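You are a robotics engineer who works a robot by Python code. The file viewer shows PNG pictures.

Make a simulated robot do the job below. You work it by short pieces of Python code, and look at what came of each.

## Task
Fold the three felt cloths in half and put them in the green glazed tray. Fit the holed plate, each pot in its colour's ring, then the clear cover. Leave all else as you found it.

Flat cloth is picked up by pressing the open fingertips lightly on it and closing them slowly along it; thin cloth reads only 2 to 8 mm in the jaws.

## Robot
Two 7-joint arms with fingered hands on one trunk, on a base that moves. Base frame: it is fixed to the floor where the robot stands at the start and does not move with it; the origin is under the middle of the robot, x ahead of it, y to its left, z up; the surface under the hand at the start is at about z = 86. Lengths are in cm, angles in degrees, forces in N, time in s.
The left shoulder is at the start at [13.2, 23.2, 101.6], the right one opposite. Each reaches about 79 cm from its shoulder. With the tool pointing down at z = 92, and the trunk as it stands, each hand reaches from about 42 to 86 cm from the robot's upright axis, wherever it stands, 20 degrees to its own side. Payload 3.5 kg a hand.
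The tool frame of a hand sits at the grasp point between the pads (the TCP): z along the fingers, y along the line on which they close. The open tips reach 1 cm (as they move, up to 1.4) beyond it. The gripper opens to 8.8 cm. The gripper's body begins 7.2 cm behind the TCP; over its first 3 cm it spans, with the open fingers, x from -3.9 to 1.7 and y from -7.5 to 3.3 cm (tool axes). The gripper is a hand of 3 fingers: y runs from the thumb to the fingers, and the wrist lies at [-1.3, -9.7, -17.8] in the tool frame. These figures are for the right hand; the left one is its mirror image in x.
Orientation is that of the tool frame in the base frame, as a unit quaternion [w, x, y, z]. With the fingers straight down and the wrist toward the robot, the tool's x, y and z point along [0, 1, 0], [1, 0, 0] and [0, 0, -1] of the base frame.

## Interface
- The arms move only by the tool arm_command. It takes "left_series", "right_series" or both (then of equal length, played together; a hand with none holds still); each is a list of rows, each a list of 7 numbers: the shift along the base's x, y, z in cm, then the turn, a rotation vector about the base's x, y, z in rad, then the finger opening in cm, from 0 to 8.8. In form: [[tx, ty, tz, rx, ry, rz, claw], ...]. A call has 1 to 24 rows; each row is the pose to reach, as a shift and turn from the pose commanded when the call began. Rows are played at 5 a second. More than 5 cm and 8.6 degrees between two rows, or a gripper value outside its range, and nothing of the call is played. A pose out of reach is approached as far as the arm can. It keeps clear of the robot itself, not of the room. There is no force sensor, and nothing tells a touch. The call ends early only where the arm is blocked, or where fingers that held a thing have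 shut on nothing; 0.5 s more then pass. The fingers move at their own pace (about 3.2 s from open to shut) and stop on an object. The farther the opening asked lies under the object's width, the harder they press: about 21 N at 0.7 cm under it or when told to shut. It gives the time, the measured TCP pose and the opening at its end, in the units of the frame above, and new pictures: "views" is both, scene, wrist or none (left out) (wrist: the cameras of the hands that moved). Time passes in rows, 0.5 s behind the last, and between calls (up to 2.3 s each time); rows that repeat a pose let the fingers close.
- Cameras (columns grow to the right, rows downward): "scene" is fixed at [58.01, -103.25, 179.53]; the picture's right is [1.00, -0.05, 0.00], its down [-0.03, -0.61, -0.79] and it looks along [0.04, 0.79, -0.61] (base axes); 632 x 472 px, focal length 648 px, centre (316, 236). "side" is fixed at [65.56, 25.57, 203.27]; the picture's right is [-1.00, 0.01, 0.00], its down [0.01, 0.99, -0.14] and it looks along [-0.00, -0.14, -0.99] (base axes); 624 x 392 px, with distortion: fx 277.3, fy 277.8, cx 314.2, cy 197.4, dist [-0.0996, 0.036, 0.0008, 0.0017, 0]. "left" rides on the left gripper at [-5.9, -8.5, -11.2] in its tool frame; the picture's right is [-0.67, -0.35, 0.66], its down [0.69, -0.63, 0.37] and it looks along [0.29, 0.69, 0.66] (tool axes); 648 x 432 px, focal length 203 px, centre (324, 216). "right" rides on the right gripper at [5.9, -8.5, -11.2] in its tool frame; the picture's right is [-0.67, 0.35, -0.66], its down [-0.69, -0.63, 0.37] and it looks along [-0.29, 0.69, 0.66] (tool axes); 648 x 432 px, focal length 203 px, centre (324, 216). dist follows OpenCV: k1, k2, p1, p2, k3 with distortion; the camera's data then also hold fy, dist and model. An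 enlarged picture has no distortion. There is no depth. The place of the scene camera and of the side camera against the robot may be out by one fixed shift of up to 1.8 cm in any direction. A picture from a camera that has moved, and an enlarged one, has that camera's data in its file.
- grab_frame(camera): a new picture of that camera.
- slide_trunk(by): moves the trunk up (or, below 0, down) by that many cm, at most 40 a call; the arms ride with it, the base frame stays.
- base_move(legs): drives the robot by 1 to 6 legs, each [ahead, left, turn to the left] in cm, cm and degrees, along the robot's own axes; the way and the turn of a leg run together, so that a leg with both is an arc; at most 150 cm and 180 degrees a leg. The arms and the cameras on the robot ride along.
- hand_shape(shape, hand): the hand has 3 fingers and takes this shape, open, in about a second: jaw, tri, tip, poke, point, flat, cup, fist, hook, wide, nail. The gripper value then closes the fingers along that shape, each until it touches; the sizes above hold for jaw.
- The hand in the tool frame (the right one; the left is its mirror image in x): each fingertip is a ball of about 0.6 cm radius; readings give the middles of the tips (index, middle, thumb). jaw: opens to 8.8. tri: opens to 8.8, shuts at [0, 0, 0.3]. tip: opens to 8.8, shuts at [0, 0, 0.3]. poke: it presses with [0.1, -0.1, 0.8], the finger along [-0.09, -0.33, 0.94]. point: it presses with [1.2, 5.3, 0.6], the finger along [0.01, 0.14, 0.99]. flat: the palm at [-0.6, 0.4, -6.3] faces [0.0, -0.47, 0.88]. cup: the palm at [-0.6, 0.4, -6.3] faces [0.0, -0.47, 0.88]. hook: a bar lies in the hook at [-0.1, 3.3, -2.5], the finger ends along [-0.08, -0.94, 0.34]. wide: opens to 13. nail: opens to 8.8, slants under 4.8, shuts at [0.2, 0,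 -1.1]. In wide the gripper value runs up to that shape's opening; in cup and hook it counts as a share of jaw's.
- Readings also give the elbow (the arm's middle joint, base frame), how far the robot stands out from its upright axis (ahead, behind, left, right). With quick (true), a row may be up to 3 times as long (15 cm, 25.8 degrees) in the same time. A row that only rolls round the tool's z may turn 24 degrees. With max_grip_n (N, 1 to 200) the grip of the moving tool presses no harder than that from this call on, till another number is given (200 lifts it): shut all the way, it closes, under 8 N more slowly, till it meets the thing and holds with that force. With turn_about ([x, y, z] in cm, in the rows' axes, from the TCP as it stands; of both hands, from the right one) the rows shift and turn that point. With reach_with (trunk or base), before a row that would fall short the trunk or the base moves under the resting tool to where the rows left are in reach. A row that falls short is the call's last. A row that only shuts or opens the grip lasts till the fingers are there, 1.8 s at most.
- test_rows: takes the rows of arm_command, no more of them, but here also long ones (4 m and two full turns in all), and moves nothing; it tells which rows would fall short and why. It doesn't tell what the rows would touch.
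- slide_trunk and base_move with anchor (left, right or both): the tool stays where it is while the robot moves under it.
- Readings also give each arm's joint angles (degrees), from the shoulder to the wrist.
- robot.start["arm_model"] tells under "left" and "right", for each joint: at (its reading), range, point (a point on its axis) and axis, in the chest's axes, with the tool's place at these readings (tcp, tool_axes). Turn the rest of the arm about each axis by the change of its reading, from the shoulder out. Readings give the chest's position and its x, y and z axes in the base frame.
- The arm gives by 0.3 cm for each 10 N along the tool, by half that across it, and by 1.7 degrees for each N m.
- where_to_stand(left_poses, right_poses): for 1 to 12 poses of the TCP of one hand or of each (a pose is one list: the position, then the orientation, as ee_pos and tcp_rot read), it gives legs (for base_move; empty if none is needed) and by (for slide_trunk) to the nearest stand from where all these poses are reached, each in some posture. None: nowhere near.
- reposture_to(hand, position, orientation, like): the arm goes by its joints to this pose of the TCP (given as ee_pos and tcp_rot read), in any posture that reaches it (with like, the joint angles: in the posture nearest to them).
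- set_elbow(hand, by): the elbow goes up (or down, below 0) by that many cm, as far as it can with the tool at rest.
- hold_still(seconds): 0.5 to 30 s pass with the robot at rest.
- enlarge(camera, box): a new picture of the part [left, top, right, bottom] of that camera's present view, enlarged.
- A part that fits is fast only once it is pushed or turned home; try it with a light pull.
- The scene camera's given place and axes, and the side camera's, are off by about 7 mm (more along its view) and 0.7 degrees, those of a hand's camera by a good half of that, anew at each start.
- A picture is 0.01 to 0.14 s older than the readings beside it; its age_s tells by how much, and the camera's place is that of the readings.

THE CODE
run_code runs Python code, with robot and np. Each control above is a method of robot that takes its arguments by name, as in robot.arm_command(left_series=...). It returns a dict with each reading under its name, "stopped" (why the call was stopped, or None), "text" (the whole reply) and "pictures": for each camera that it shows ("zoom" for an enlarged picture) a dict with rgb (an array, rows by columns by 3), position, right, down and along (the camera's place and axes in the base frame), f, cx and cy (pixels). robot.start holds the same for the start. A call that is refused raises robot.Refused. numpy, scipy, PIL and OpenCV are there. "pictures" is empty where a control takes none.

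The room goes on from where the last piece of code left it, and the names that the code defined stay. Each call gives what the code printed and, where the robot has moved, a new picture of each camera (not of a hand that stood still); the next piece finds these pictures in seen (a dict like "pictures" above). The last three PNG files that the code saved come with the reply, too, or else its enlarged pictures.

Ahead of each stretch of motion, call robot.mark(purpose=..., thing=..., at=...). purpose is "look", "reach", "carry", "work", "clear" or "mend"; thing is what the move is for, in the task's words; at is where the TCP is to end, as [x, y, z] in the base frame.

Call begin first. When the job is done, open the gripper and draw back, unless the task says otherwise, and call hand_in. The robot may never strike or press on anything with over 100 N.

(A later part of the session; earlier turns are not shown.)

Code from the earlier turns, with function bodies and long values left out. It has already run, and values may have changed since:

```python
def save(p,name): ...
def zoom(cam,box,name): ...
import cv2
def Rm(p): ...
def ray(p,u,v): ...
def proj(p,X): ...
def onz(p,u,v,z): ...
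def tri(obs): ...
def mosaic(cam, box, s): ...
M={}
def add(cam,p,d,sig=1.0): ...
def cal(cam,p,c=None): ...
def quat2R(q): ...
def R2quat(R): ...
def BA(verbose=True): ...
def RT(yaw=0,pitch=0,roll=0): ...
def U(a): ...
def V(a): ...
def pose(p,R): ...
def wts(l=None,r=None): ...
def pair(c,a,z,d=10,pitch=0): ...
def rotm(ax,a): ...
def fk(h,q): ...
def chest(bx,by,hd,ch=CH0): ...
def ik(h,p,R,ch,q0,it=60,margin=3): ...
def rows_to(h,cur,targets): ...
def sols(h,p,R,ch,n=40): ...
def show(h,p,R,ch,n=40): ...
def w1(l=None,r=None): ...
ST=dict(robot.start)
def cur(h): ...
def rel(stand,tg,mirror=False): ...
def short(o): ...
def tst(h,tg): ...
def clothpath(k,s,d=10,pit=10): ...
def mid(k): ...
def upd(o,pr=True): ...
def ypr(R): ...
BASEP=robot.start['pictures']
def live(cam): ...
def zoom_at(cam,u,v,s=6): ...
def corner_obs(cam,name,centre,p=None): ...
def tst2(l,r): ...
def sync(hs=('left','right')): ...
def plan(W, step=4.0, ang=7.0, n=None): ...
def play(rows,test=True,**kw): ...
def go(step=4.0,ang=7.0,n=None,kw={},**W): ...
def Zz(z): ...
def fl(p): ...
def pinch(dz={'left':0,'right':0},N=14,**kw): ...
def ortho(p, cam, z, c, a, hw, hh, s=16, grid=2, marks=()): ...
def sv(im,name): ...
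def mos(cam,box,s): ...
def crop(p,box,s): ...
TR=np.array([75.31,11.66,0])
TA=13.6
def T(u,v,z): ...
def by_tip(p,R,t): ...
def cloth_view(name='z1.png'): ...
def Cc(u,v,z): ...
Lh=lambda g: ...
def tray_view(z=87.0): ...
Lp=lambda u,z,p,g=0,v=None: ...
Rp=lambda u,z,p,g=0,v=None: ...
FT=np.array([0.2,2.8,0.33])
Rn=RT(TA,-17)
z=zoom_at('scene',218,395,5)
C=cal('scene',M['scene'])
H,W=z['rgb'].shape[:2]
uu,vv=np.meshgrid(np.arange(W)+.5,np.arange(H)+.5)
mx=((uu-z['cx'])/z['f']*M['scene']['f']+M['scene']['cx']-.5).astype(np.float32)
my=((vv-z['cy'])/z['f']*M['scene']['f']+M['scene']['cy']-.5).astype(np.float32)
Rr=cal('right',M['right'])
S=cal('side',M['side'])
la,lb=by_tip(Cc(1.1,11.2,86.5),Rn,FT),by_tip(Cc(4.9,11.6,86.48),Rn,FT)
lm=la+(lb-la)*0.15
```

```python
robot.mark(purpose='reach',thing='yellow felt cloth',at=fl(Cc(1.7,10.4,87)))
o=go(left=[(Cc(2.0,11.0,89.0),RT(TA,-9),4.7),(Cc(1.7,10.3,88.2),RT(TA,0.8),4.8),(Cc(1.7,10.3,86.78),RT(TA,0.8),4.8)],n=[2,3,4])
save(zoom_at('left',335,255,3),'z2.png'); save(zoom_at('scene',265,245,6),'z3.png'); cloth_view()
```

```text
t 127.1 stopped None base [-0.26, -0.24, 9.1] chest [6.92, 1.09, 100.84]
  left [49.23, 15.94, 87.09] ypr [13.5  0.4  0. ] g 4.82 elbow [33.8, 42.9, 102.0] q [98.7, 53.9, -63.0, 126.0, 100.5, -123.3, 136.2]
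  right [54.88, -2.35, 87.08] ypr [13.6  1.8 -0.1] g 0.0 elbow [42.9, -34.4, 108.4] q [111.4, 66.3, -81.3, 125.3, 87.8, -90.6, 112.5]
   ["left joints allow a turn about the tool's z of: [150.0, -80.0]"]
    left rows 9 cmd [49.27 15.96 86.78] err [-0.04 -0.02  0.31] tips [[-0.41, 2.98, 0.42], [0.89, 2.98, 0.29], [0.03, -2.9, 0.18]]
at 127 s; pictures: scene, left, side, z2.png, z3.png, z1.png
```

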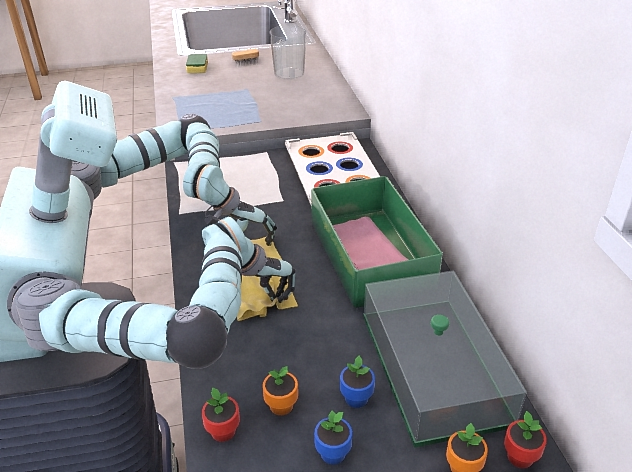

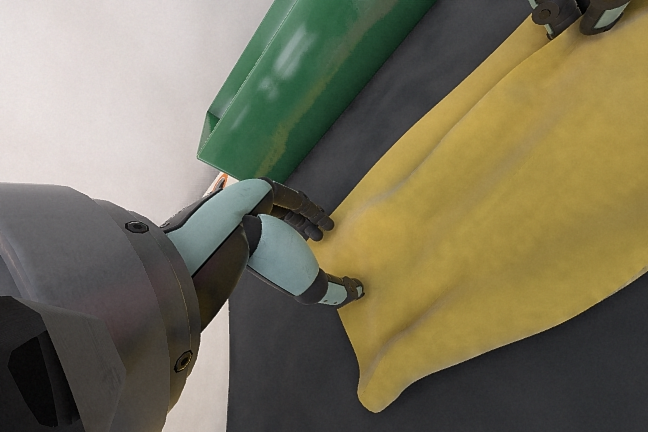

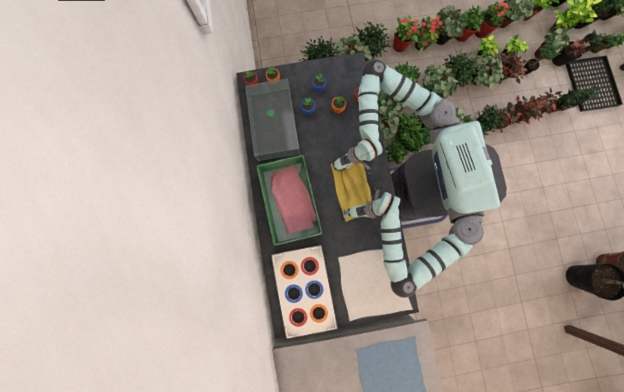

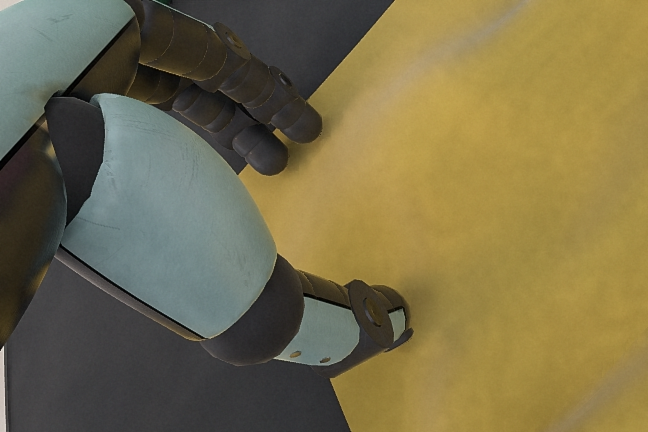

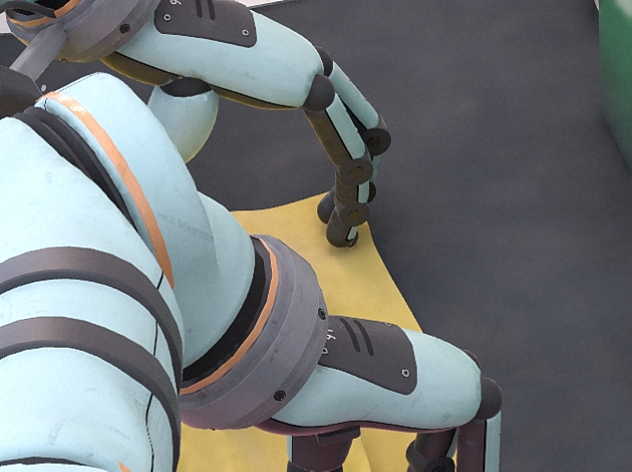

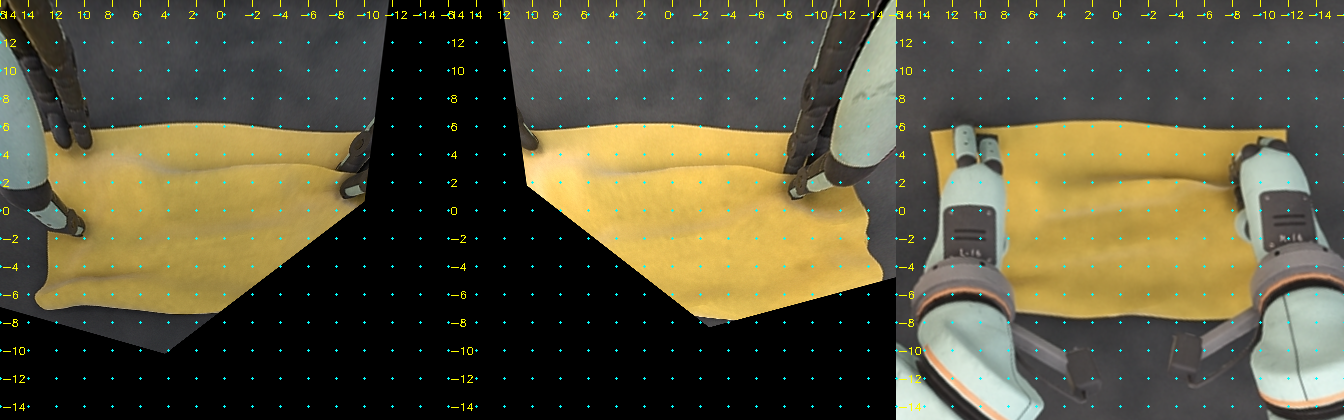

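```python
robot.mark(purpose='work',thing='yellow felt cloth',at=fl(Cc(2.7,10.3,87)))
o=go(left=[(Cc(1.75,10.3,86.8),RT(TA,2.0),4.6),(Cc(2.7,10.3,86.66),RT(TA,1.8),0),(Cc(2.7,10.3,86.66),RT(TA,1.8),0)],n=[2,15,2],kw=dict(test=False))
save(zoom_at('left',335,255,3),'z2.png'); save(zoom_at('scene',265,245,6),'z3.png'); cloth_view()
```

```text
t 132.5 stopped None base [-0.26, -0.24, 9.1] chest [6.88, 1.06, 100.82]
  left [50.21, 16.1, 86.98] ypr [13.5  1.6 -0. ] g 0.54 elbow [33.8, 42.89, 101.6] q [97.8, 53.5, -62.7, 124.7, 97.9, -122.7, 134.4]
  right [54.9, -2.35, 87.08] ypr [13.6  1.9 -0.1] g 0.0 elbow [42.9, -34.4, 108.3] q [111.4, 66.3, -81.3, 125.1, 87.8, -90.5, 112.5]
   ["left joints allow a turn about the tool's z of: [150.0, -80.0]"]
    left rows 19 cmd [50.24 16.19 86.66] err [-0.03 -0.09  0.32] tips [[-0.44, 0.73, 0.14], [0.89, 0.75, 0.27], [0.37, -0.33, 0.01]]
at 133 s; pictures: scene, left, side, z2.png, z3.png, z1.png
```

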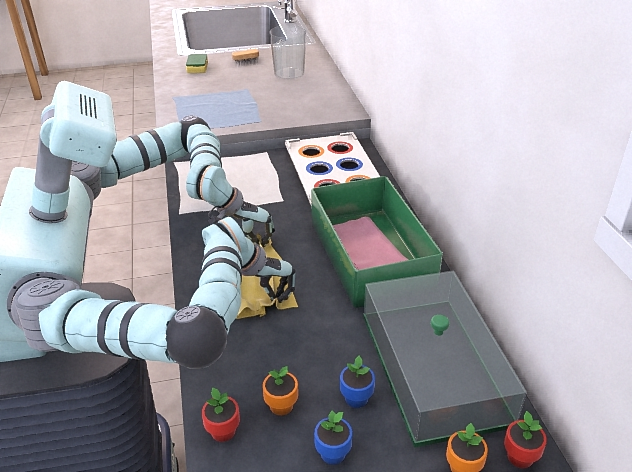

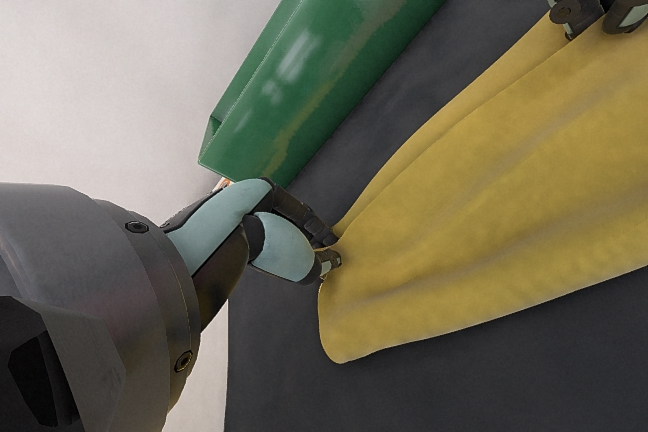

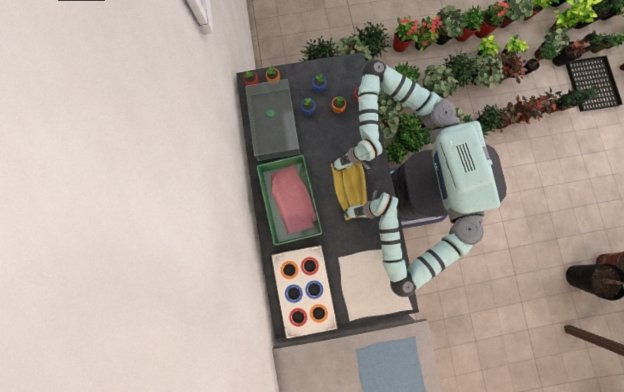

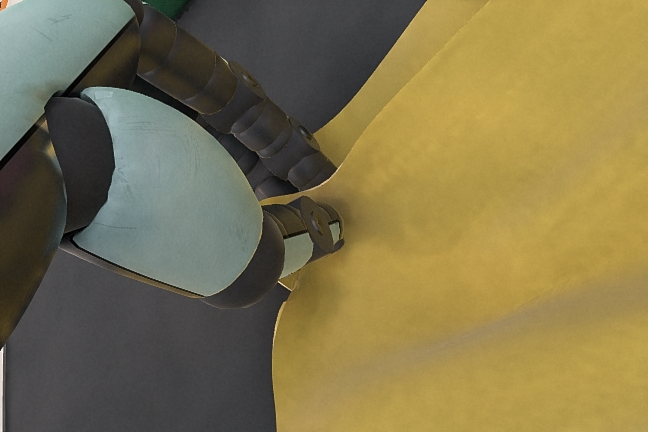

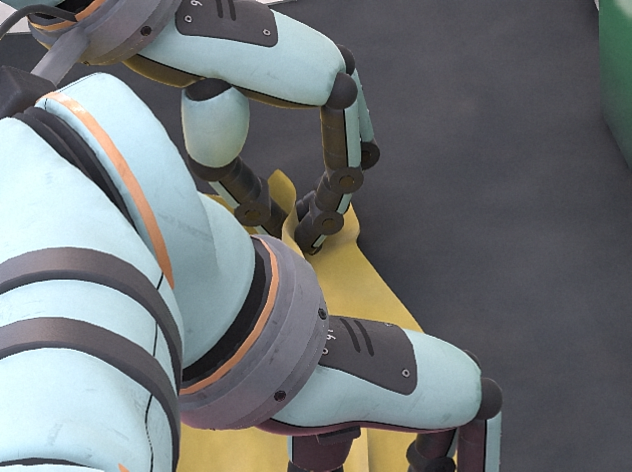

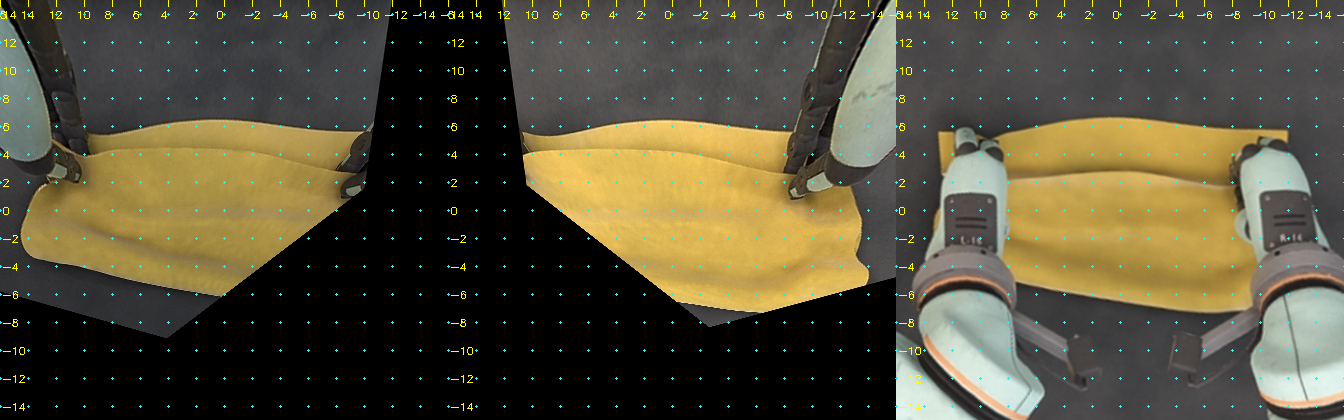

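```python
robot.mark(purpose='carry',thing='yellow felt cloth',at=fl(Cc(4,10.3,98)))
o=go(left=[(Cc(2.7,10.3,90),RT(TA,2),0),(Cc(3.5,10.3,98),RT(TA,8),0)],right=[(Cc(3.0,-8.8,90),RT(TA,2),0),(Cc(4.0,-8.8,98),RT(TA,8),0)],n=[3,4],kw=dict(test=False))
save(zoom_at('scene',275,255,3),'z3.png')
```

```text
t 134.5 stopped None base [-0.26, -0.25, 9.1] chest [7.15, 1.12, 100.85]
  left [51.08, 16.36, 97.96] ypr [13.5  7.6 -0.3] g 0.43 elbow [33.0, 42.4, 108.8] q [112.0, 56.9, -59.3, 121.8, 110.4, -127.5, 134.0]
  right [56.04, -2.1, 98.07] ypr [13.4  7.9 -0.2] g 0.0 elbow [40.9, -34.7, 113.3] q [122.9, 69.3, -76.1, 121.7, 99.7, -96.0, 108.3]
   ["left joints allow a turn about the tool's z of: [130.0, -80.0]", "right joints allow a turn about the tool's z of: [90.0, -120.0]"]
    left rows 7 cmd [51.02 16.38 98.  ] err [ 0.06 -0.02 -0.04] tips [[-0.7, 0.62, 0.28], [1.02, 0.84, 0.21], [0.24, -0.15, -0.05]]
    right rows 7 cmd [56.   -2.07 98.  ] err [ 0.04 -0.03  0.07] tips [[0.54, -0.28, 0.17], [-0.9, -0.25, 0.34], [-0.03, -1.4, 0.24]]
at 135 s; pictures: scene, right, left, side, z3.png
```

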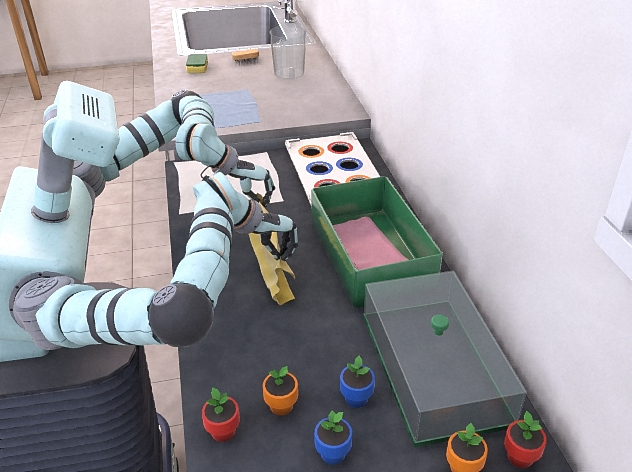

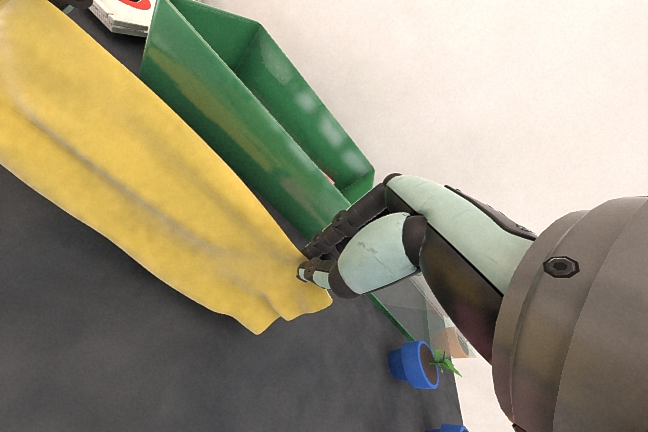

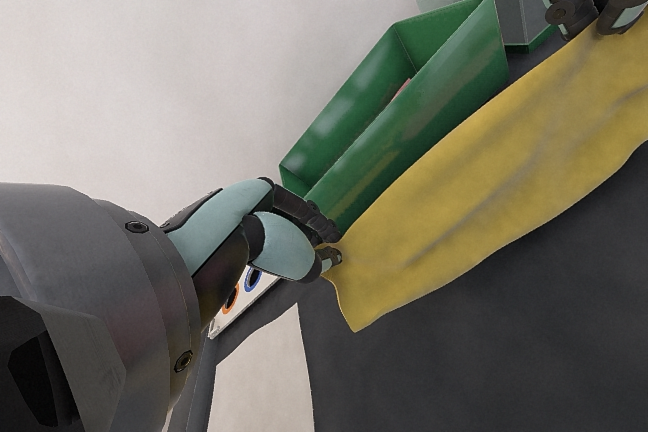

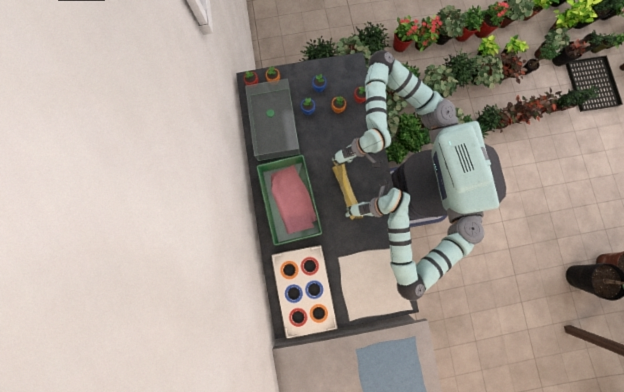

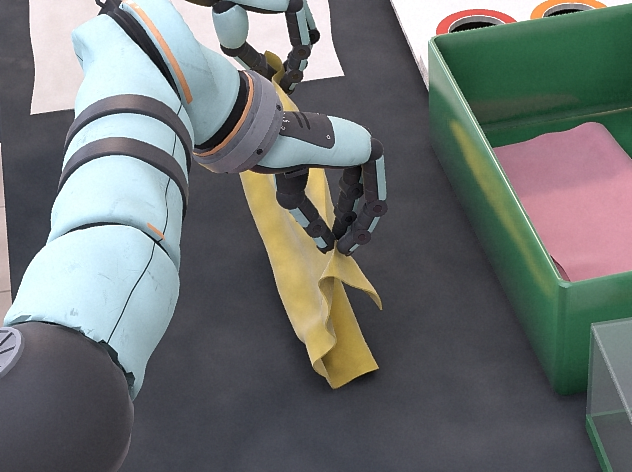

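```python
vl,vr=9.6,-9.5
robot.mark(purpose='carry',thing='yellow felt cloth',at=fl(T(-17,vl,114)))
o=go(left=[Lp(-21,106,16,0,10.0),Lp(-17,114,25)],right=[Rp(-20.5,106,16,0,-9.1),Rp(-16.5,114,25)],n=[3,3])
save(zoom_at('scene',295,215,2.5),'z3.png')
```

```text
t 136.8 stopped None base [-0.26, -0.24, 9.1] chest [7.14, 1.12, 100.87]
  left [56.54, 17.04, 113.95] ypr [13.6 24.6 -0.1] g 0.43 elbow [33.4, 39.1, 113.3] q [122.1, 52.2, -50.6, 104.3, 102.6, -132.7, 118.9]
  right [61.53, -1.46, 114.07] ypr [13.5 24.8 -0.1] g 0.0 elbow [39.9, -33.0, 116.9] q [131.7, 67.0, -68.7, 105.0, 96.3, -97.1, 95.3]
   ["left joints allow a turn about the tool's z of: [130.0, -70.0]", "right joints allow a turn about the tool's z of: [90.0, -120.0]"]
    left rows 6 cmd [ 56.53  16.99 114.  ] err [ 0.01  0.05 -0.05] tips [[-0.7, 0.62, 0.28], [0.96, 0.72, 0.24], [0.24, -0.15, -0.05]]
    right rows 6 cmd [ 61.51  -1.45 114.  ] err [ 0.02 -0.01  0.07] tips [[0.54, -0.28, 0.17], [-0.9, -0.25, 0.34], [-0.03, -1.4, 0.24]]
at 137 s; pictures: scene, right, left, side, z3.png
```

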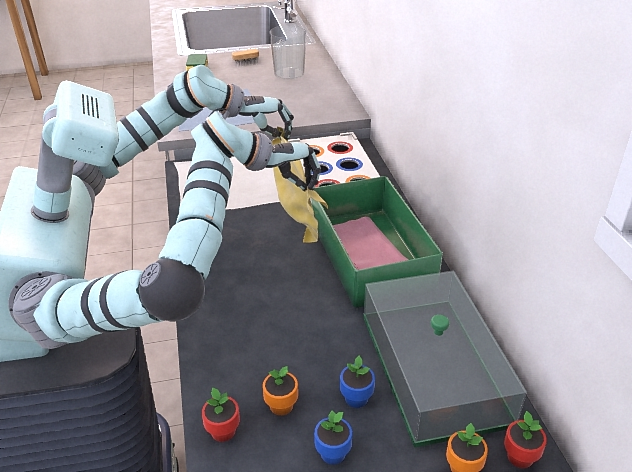

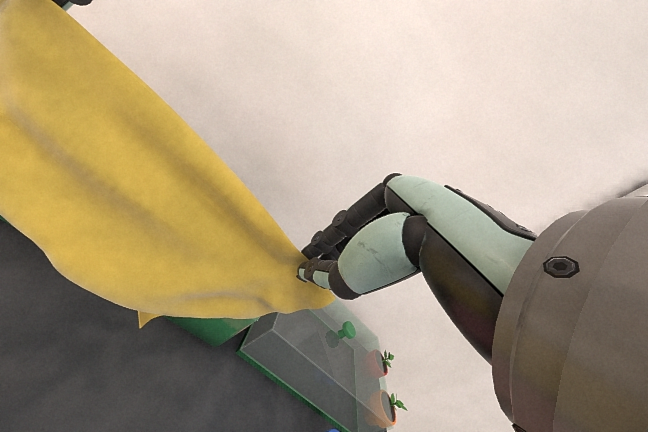

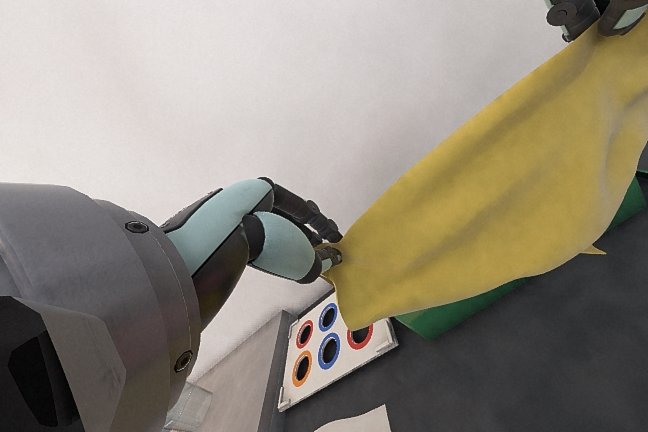

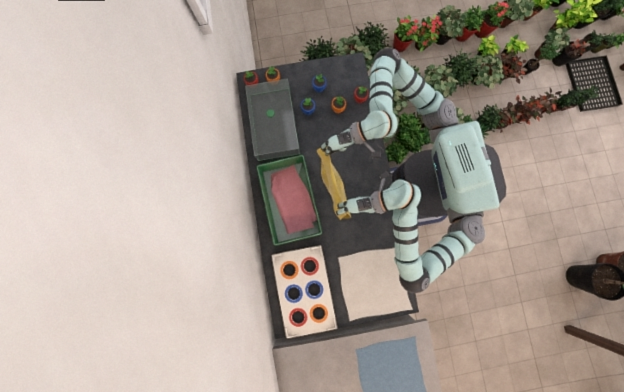

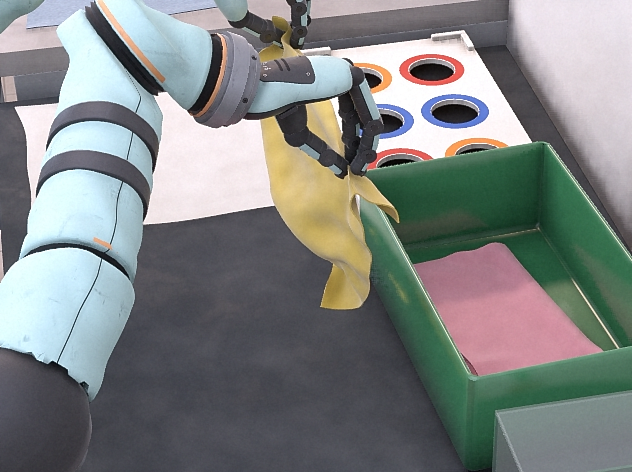

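```python
sc,rr,ll,sd=[cal(k,seen[k]) for k in('scene','right','left','side')]
X,e=tri([(rr,139,329),(ll,606,253),(sc,303,242)]); d=X-TR; print('low corner',X,e,d@U(TA),d@V(TA))
save(zoom_at('left',345,285,3.2),'z1.png'); save(zoom_at('scene',280,150,6),'z2.png'); save(zoom_at('side',338,200,6),'z3.png')
```

```text
low corner [59.86  2.97 96.76] [0.12 0.11 0.01] -17.058129371373997 -4.816181451503241
at 140 s; pictures: z1.png, z2.png, z3.png
```

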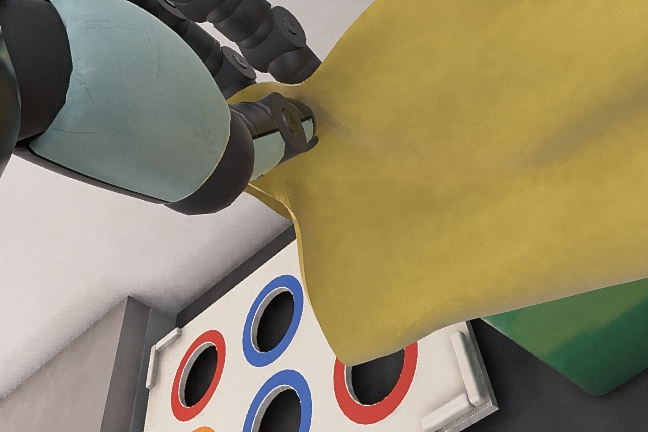

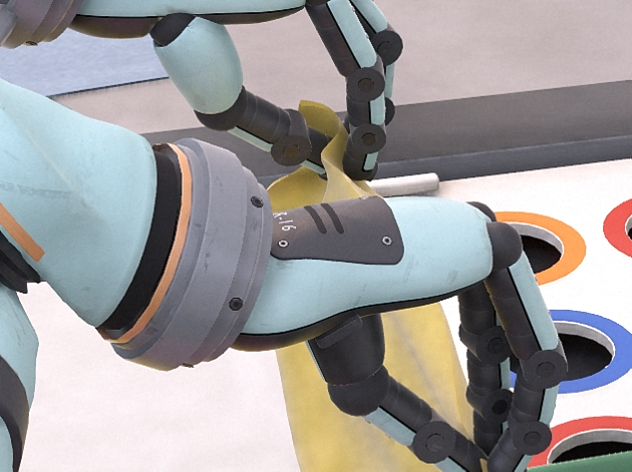

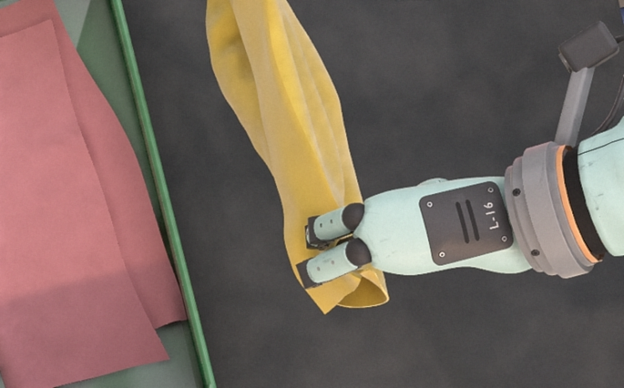

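```python
robot.mark(purpose='mend',thing='yellow felt cloth',at=fl(T(-26.5,vl,88)))
o=go(left=[Lp(-28,106,12),Lp(-33.3,97,3),Lp(-30,94,1)],right=[Rp(-27.5,106,12),Rp(-32.8,97,3),Rp(-29.5,94,1)],n=[4,4,2])
if o and not o['stopped'] and ST['right_elbow'][2]>106.5:
    o=go(left=[Lp(-27.3,90.5,0),Lp(-26.3,87.8,0),Lp(-26.0,88.0,-2,3.2),Lp(-25.5,90.5,-10,4.2)],right=[Rp(-26.7,90.8,0),Rp(-25.7,88.6,0),Rp(-25.7,88.6,0),Rp(-25.7,88.6,0)],n=[2,2,6,3])
c=T(-26,0,0); cloth_view(); save(zoom_at('left',345,260,3),'z2.png')
```

```text
t 143.3 stopped None base [-0.26, -0.25, 9.1] chest [7.17, 1.11, 100.81]
  left [43.93, 13.96, 93.89] ypr [13.6  0.7  0.1] g 0.43 elbow [33.0, 41.5, 110.8] q [117.4, 56.5, -66.7, 132.6, 119.9, -125.9, 148.8]
  right [49.0, -4.51, 94.02] ypr [13.6  1.  -0.2] g 0.0 elbow [39.6, -36.8, 113.3] q [123.1, 74.2, -77.6, 135.4, 106.1, -97.9, 117.1]
   ["left joints allow a turn about the tool's z of: [140.0, -60.0]", "right joints allow a turn about the tool's z of: [80.0, -120.0]"]
    left rows 10 cmd [43.89 13.94 94.  ] err [ 0.04  0.02 -0.11] tips [[-0.7, 0.62, 0.28], [1.02, 0.78, 0.16], [0.24, -0.15, -0.05]]
    right rows 10 cmd [48.87 -4.51 94.  ] err [0.13 0.   0.02] tips [[0.54, -0.28, 0.17], [-0.9, -0.25, 0.34], [-0.03, -1.4, 0.24]]
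t 147.1 stopped None base [-0.26, -0.25, 9.1] chest [7.23, 1.13, 100.75]
  left [48.38, 14.97, 90.39] ypr [ 13.7 -10.1  -0. ] g 4.1 elbow [34.0, 42.1, 105.7] q [106.7, 54.5, -62.7, 119.3, 117.1, -121.8, 132.6]
  right [52.61, -3.63, 88.63] ypr [13.6  0.2 -0. ] g 0.0 elbow [41.7, -35.7, 110.0] q [115.0, 70.1, -81.0, 130.1, 94.0, -92.4, 113.9]
   ["left joints allow a turn about the tool's z of: [130.0, -70.0]", "right joints allow a turn about the tool's z of: [60.0, -130.0]"]
    left rows 13 cmd [48.27 14.99 90.5 ] err [ 0.11 -0.02 -0.11] tips [[-0.47, 2.78, 0.4], [0.97, 2.67, 0.28], [0.02, -2.79, 0.3]]
    right rows 13 cmd [52.56 -3.62 88.6 ] err [ 0.05 -0.01  0.03] tips [[0.54, -0.28, 0.17], [-0.9, -0.25, 0.34], [0.0, -1.3, 0.2]]
at 147 s; pictures: scene, right, left, side, z1.png, z2.png
```

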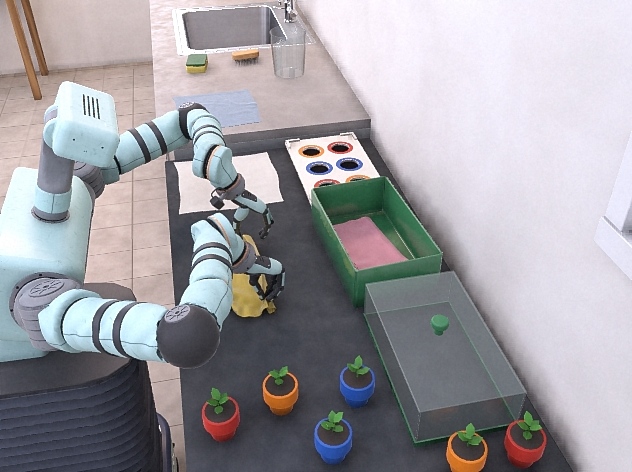

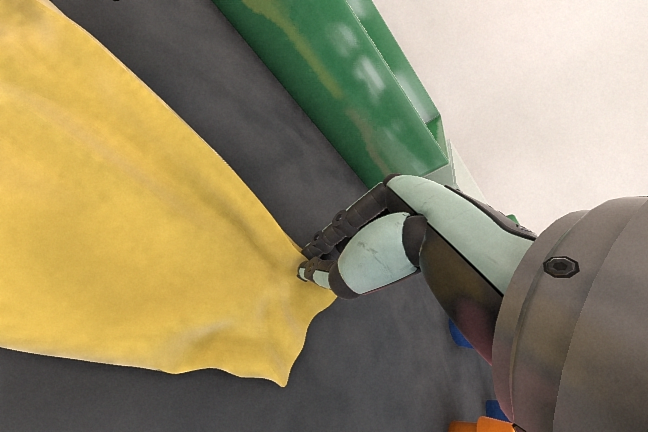

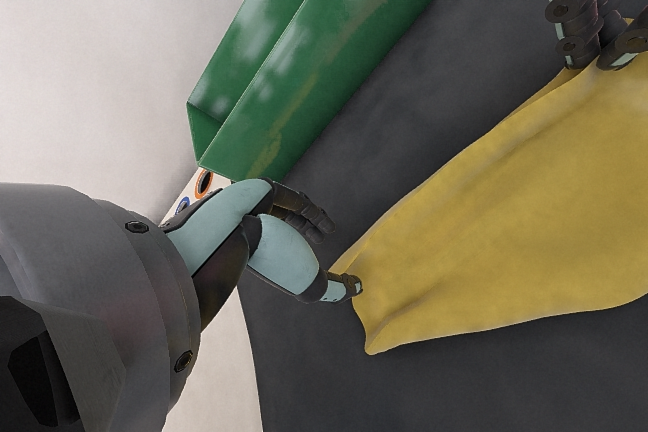

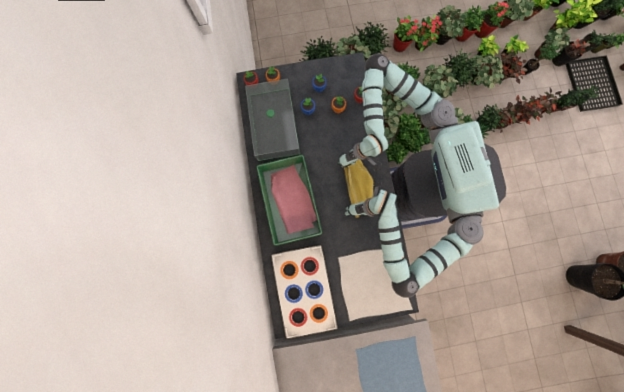

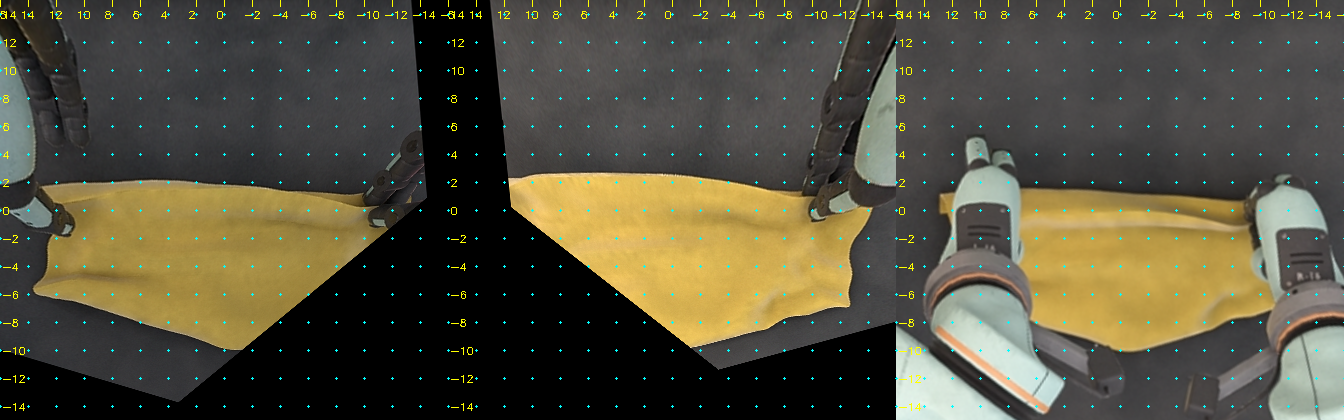

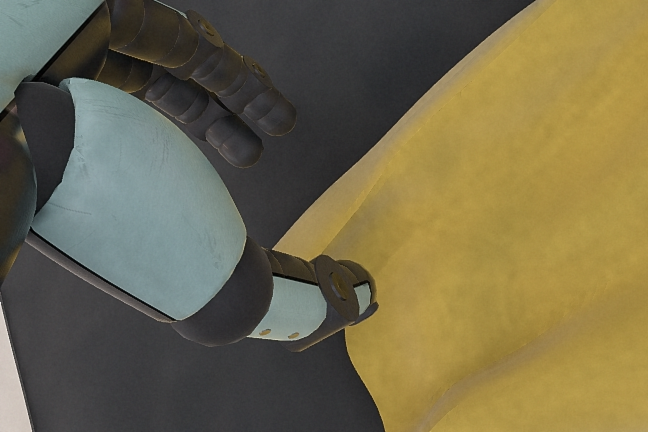

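```python
X=Cc(0,12,87); 
u,v=proj(cal('side',BASEP['side']),X)[0]; z=zoom_at('side',u,v,6); sv(cv2.resize(ortho(z,'side',86.3,Cc(-1,9,0),TA,7,7,s=50,grid=1),None,fx=1,fy=1),'z1.png')
u,v=proj(cal('scene',BASEP['scene']),X)[0]; save(zoom_at('scene',u+10,v+20,6),'z2.png')
save(zoom_at('left',355,300,5),'z3.png')
```

```text
at 147 s; pictures: z1.png, z2.png, z3.png
```

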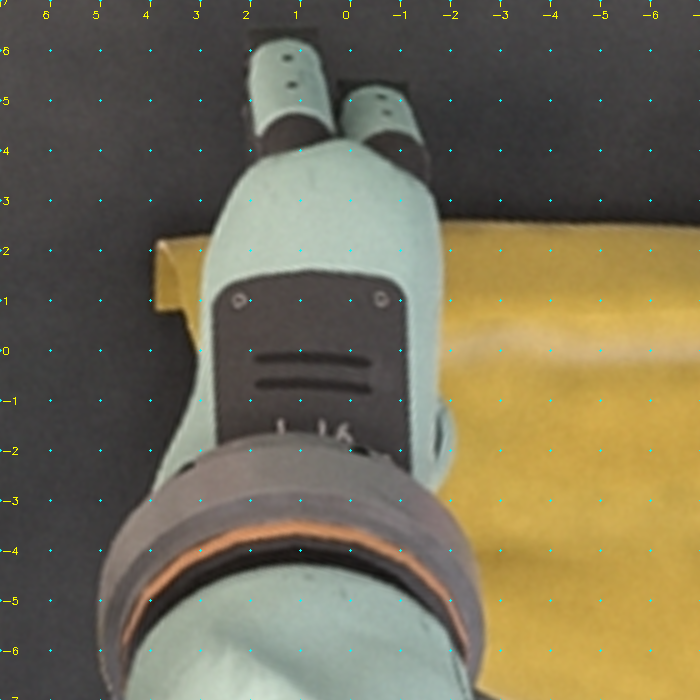

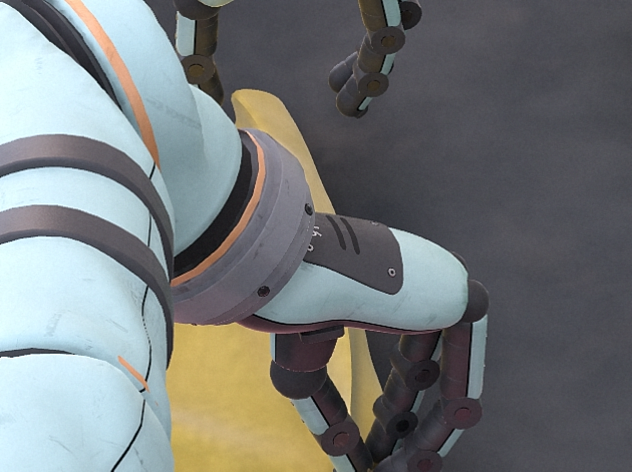

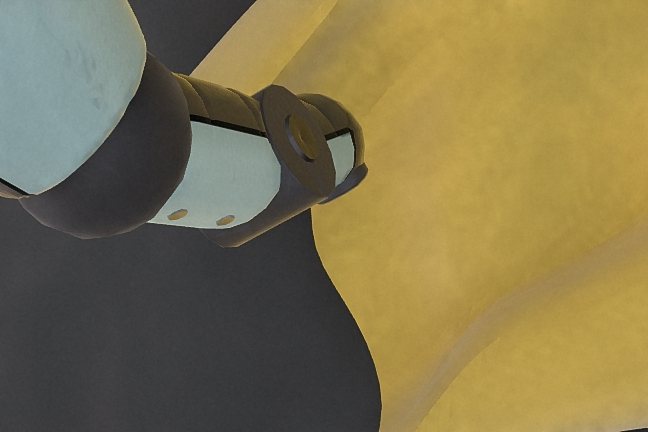

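```python
TH=np.array([0,-4.3,0.2]); Rt=RT(TA,12)
la,lb=by_tip(Cc(-3.3,10.3,86.72),Rt,TH),by_tip(Cc(-9.0,10.3,86.72),Rt,TH)
robot.mark(purpose='mend',thing='yellow felt cloth',at=fl(lb))
o=go(left=[(la+Zz(1.8),Rt,7.4),(la,Rt,7.4),(lb,Rt,7.4),(lb+Zz(2.0)+1.0*U(TA),RT(TA,5),6)],right=[Rp(-25.7,88.6,0),Rp(-25.9,88.4,0),Rp(-30.3,87.8,0),Rp(-30.3,87.8,0)],n=[6,3,9,3])
cloth_view(); save(zoom_at('left',345,240,3),'z2.png'); save(zoom_at('scene',250,280,4),'z3.png')
```

```text
t 151.8 stopped None base [-0.26, -0.25, 9.1] chest [7.21, 1.12, 100.73]
  left [43.94, 14.66, 89.68] ypr [13.8  4.8  0.2] g 6.16 elbow [33.8, 41.8, 107.5] q [111.0, 55.2, -69.4, 138.0, 110.5, -129.2, 155.0]
  right [48.17, -4.7, 87.88] ypr [13.6  0.2 -0. ] g 0.0 elbow [41.0, -36.5, 110.5] q [116.3, 72.2, -82.1, 139.9, 94.6, -95.6, 122.9]
   ["left joints allow a turn about the tool's z of: [150.0, -60.0]", "right joints allow a turn about the tool's z of: [90.0, -130.0]"]
    left rows 21 cmd [43.89 14.66 89.81] err [ 0.05  0.   -0.13] tips [[-0.49, 3.81, 0.44], [0.87, 3.58, 0.33], [-0.03, -3.71, 0.21]]
    right rows 21 cmd [48.09 -4.7  87.8 ] err [ 0.08 -0.    0.08] tips [[0.54, -0.28, 0.17], [-0.9, -0.25, 0.34], [0.0, -1.3, 0.2]]
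at 152 s; pictures: scene, right, left, side, z1.png, z2.png, z3.png
```

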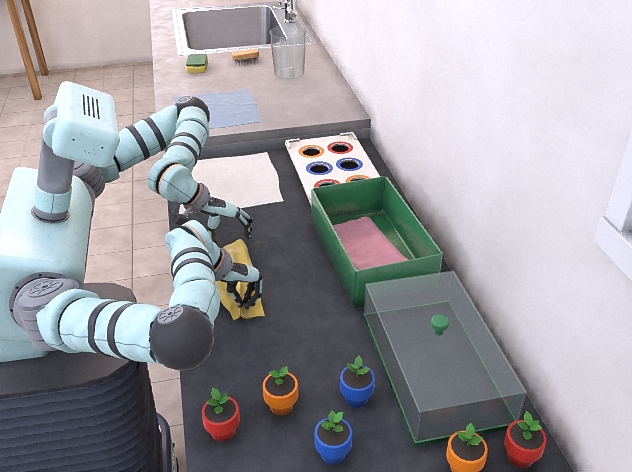

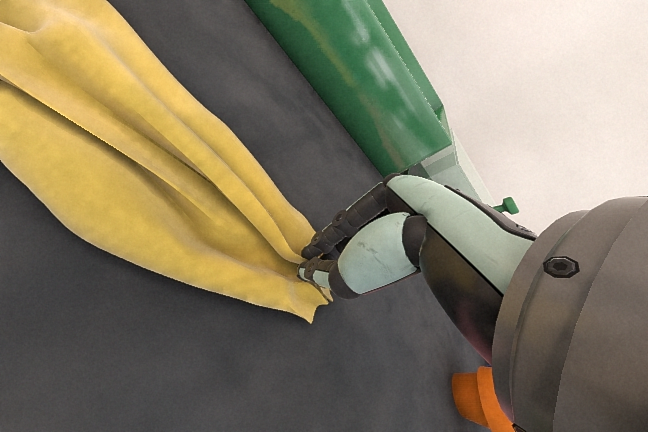

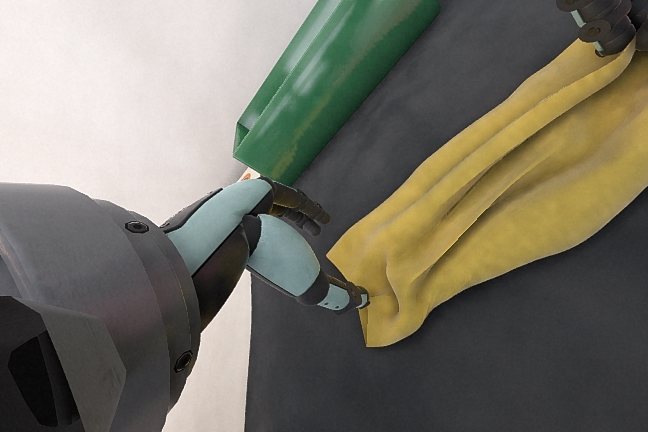

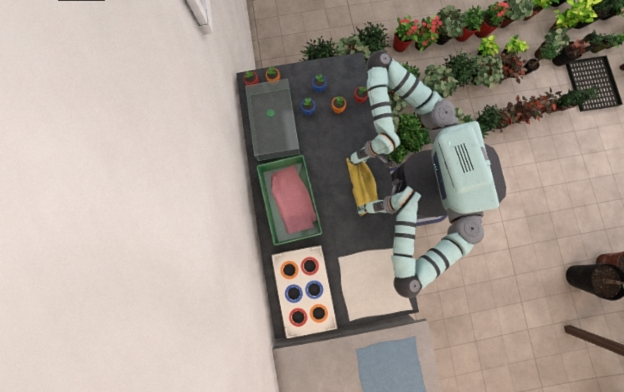

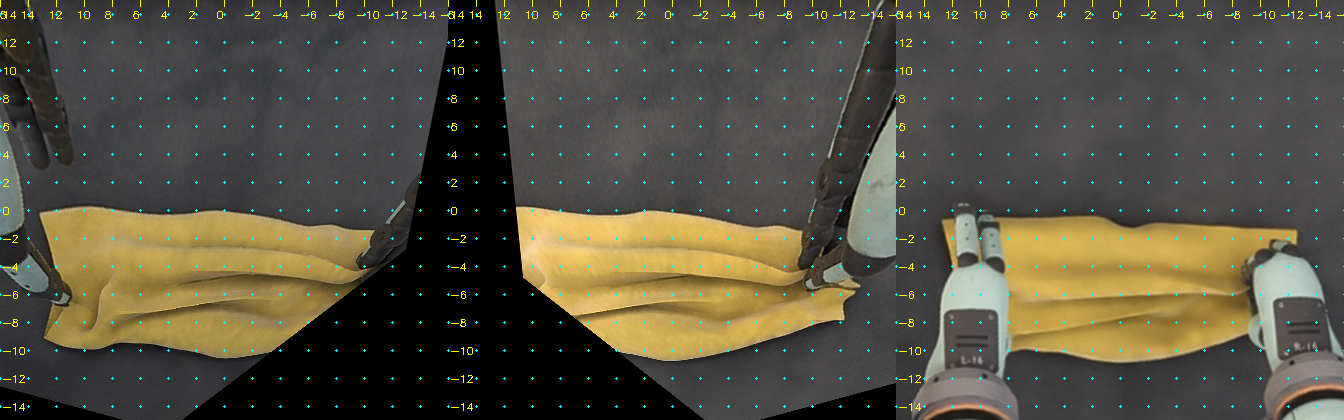

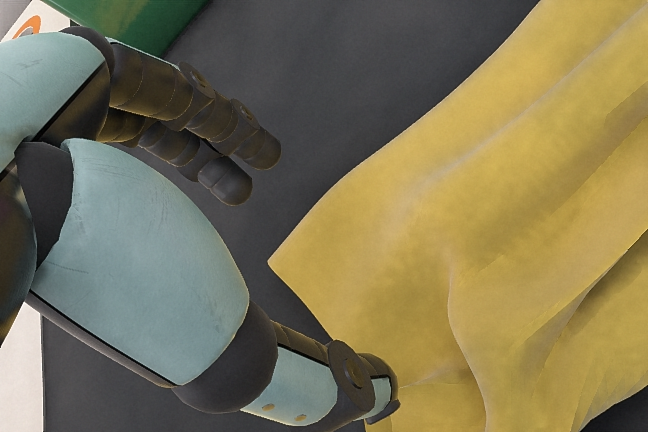

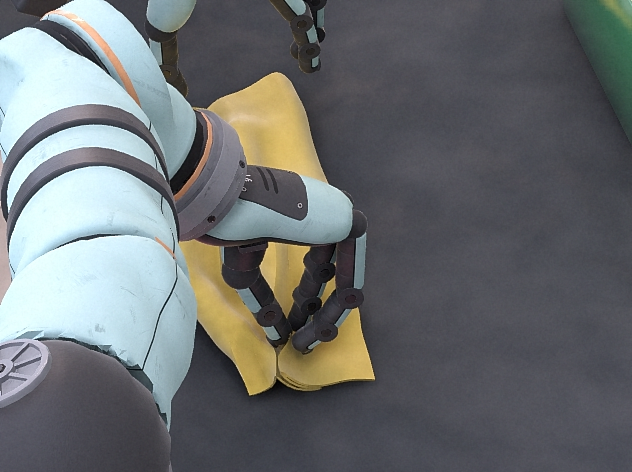

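```python
la,lb=by_tip(Cc(-1.6,11.0,86.58),Rn,FT),by_tip(Cc(6.4,11.0,86.6),Rn,FT)
robot.mark(purpose='mend',thing='yellow felt cloth',at=fl(lb))
o=go(left=[(la+Zz(2.0),Rn,4.4),(la,Rn,4.4),(lb,Rn,4.4),(Cc(3.9,10.4,89.2),RT(TA,-6),4.6)],right=[Rp(-30.3,88.0,0),Rp(-30.1,88.3,0),Rp(-22.2,88.6,0),Rp(-22.2,88.6,0)],n=[5,3,12,3])
cloth_view(); save(zoom_at('left',345,260,3),'z2.png'); save(zoom_at('scene',265,275,4),'z3.png')
```

```text
t 156.9 stopped None base [-0.25, -0.24, 9.1] chest [7.2, 1.13, 100.83]
  left [51.44, 16.52, 89.14] ypr [13.4 -6.3 -0.3] g 4.64 elbow [34.0, 42.6, 102.5] q [99.3, 53.3, -58.0, 116.7, 108.3, -123.0, 127.4]
  right [56.01, -2.81, 88.68] ypr [13.6  0.1 -0.1] g 0.0 elbow [42.51, -34.7, 109.2] q [113.0, 67.5, -80.1, 122.2, 92.8, -90.1, 107.6]
   ["left joints allow a turn about the tool's z of: [130.0, -80.0]", "right joints allow a turn about the tool's z of: [90.0, -130.0]"]
    left rows 23 cmd [51.38 16.57 89.2 ] err [ 0.06 -0.05 -0.06] tips [[-0.49, 2.96, 0.26], [0.98, 2.96, 0.4], [0.01, -3.03, 0.21]]
    right rows 23 cmd [55.97 -2.79 88.6 ] err [ 0.04 -0.02  0.08] tips [[0.54, -0.28, 0.17], [-0.9, -0.25, 0.34], [0.0, -1.3, 0.2]]
at 157 s; pictures: scene, right, left, side, z1.png, z2.png, z3.png
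```

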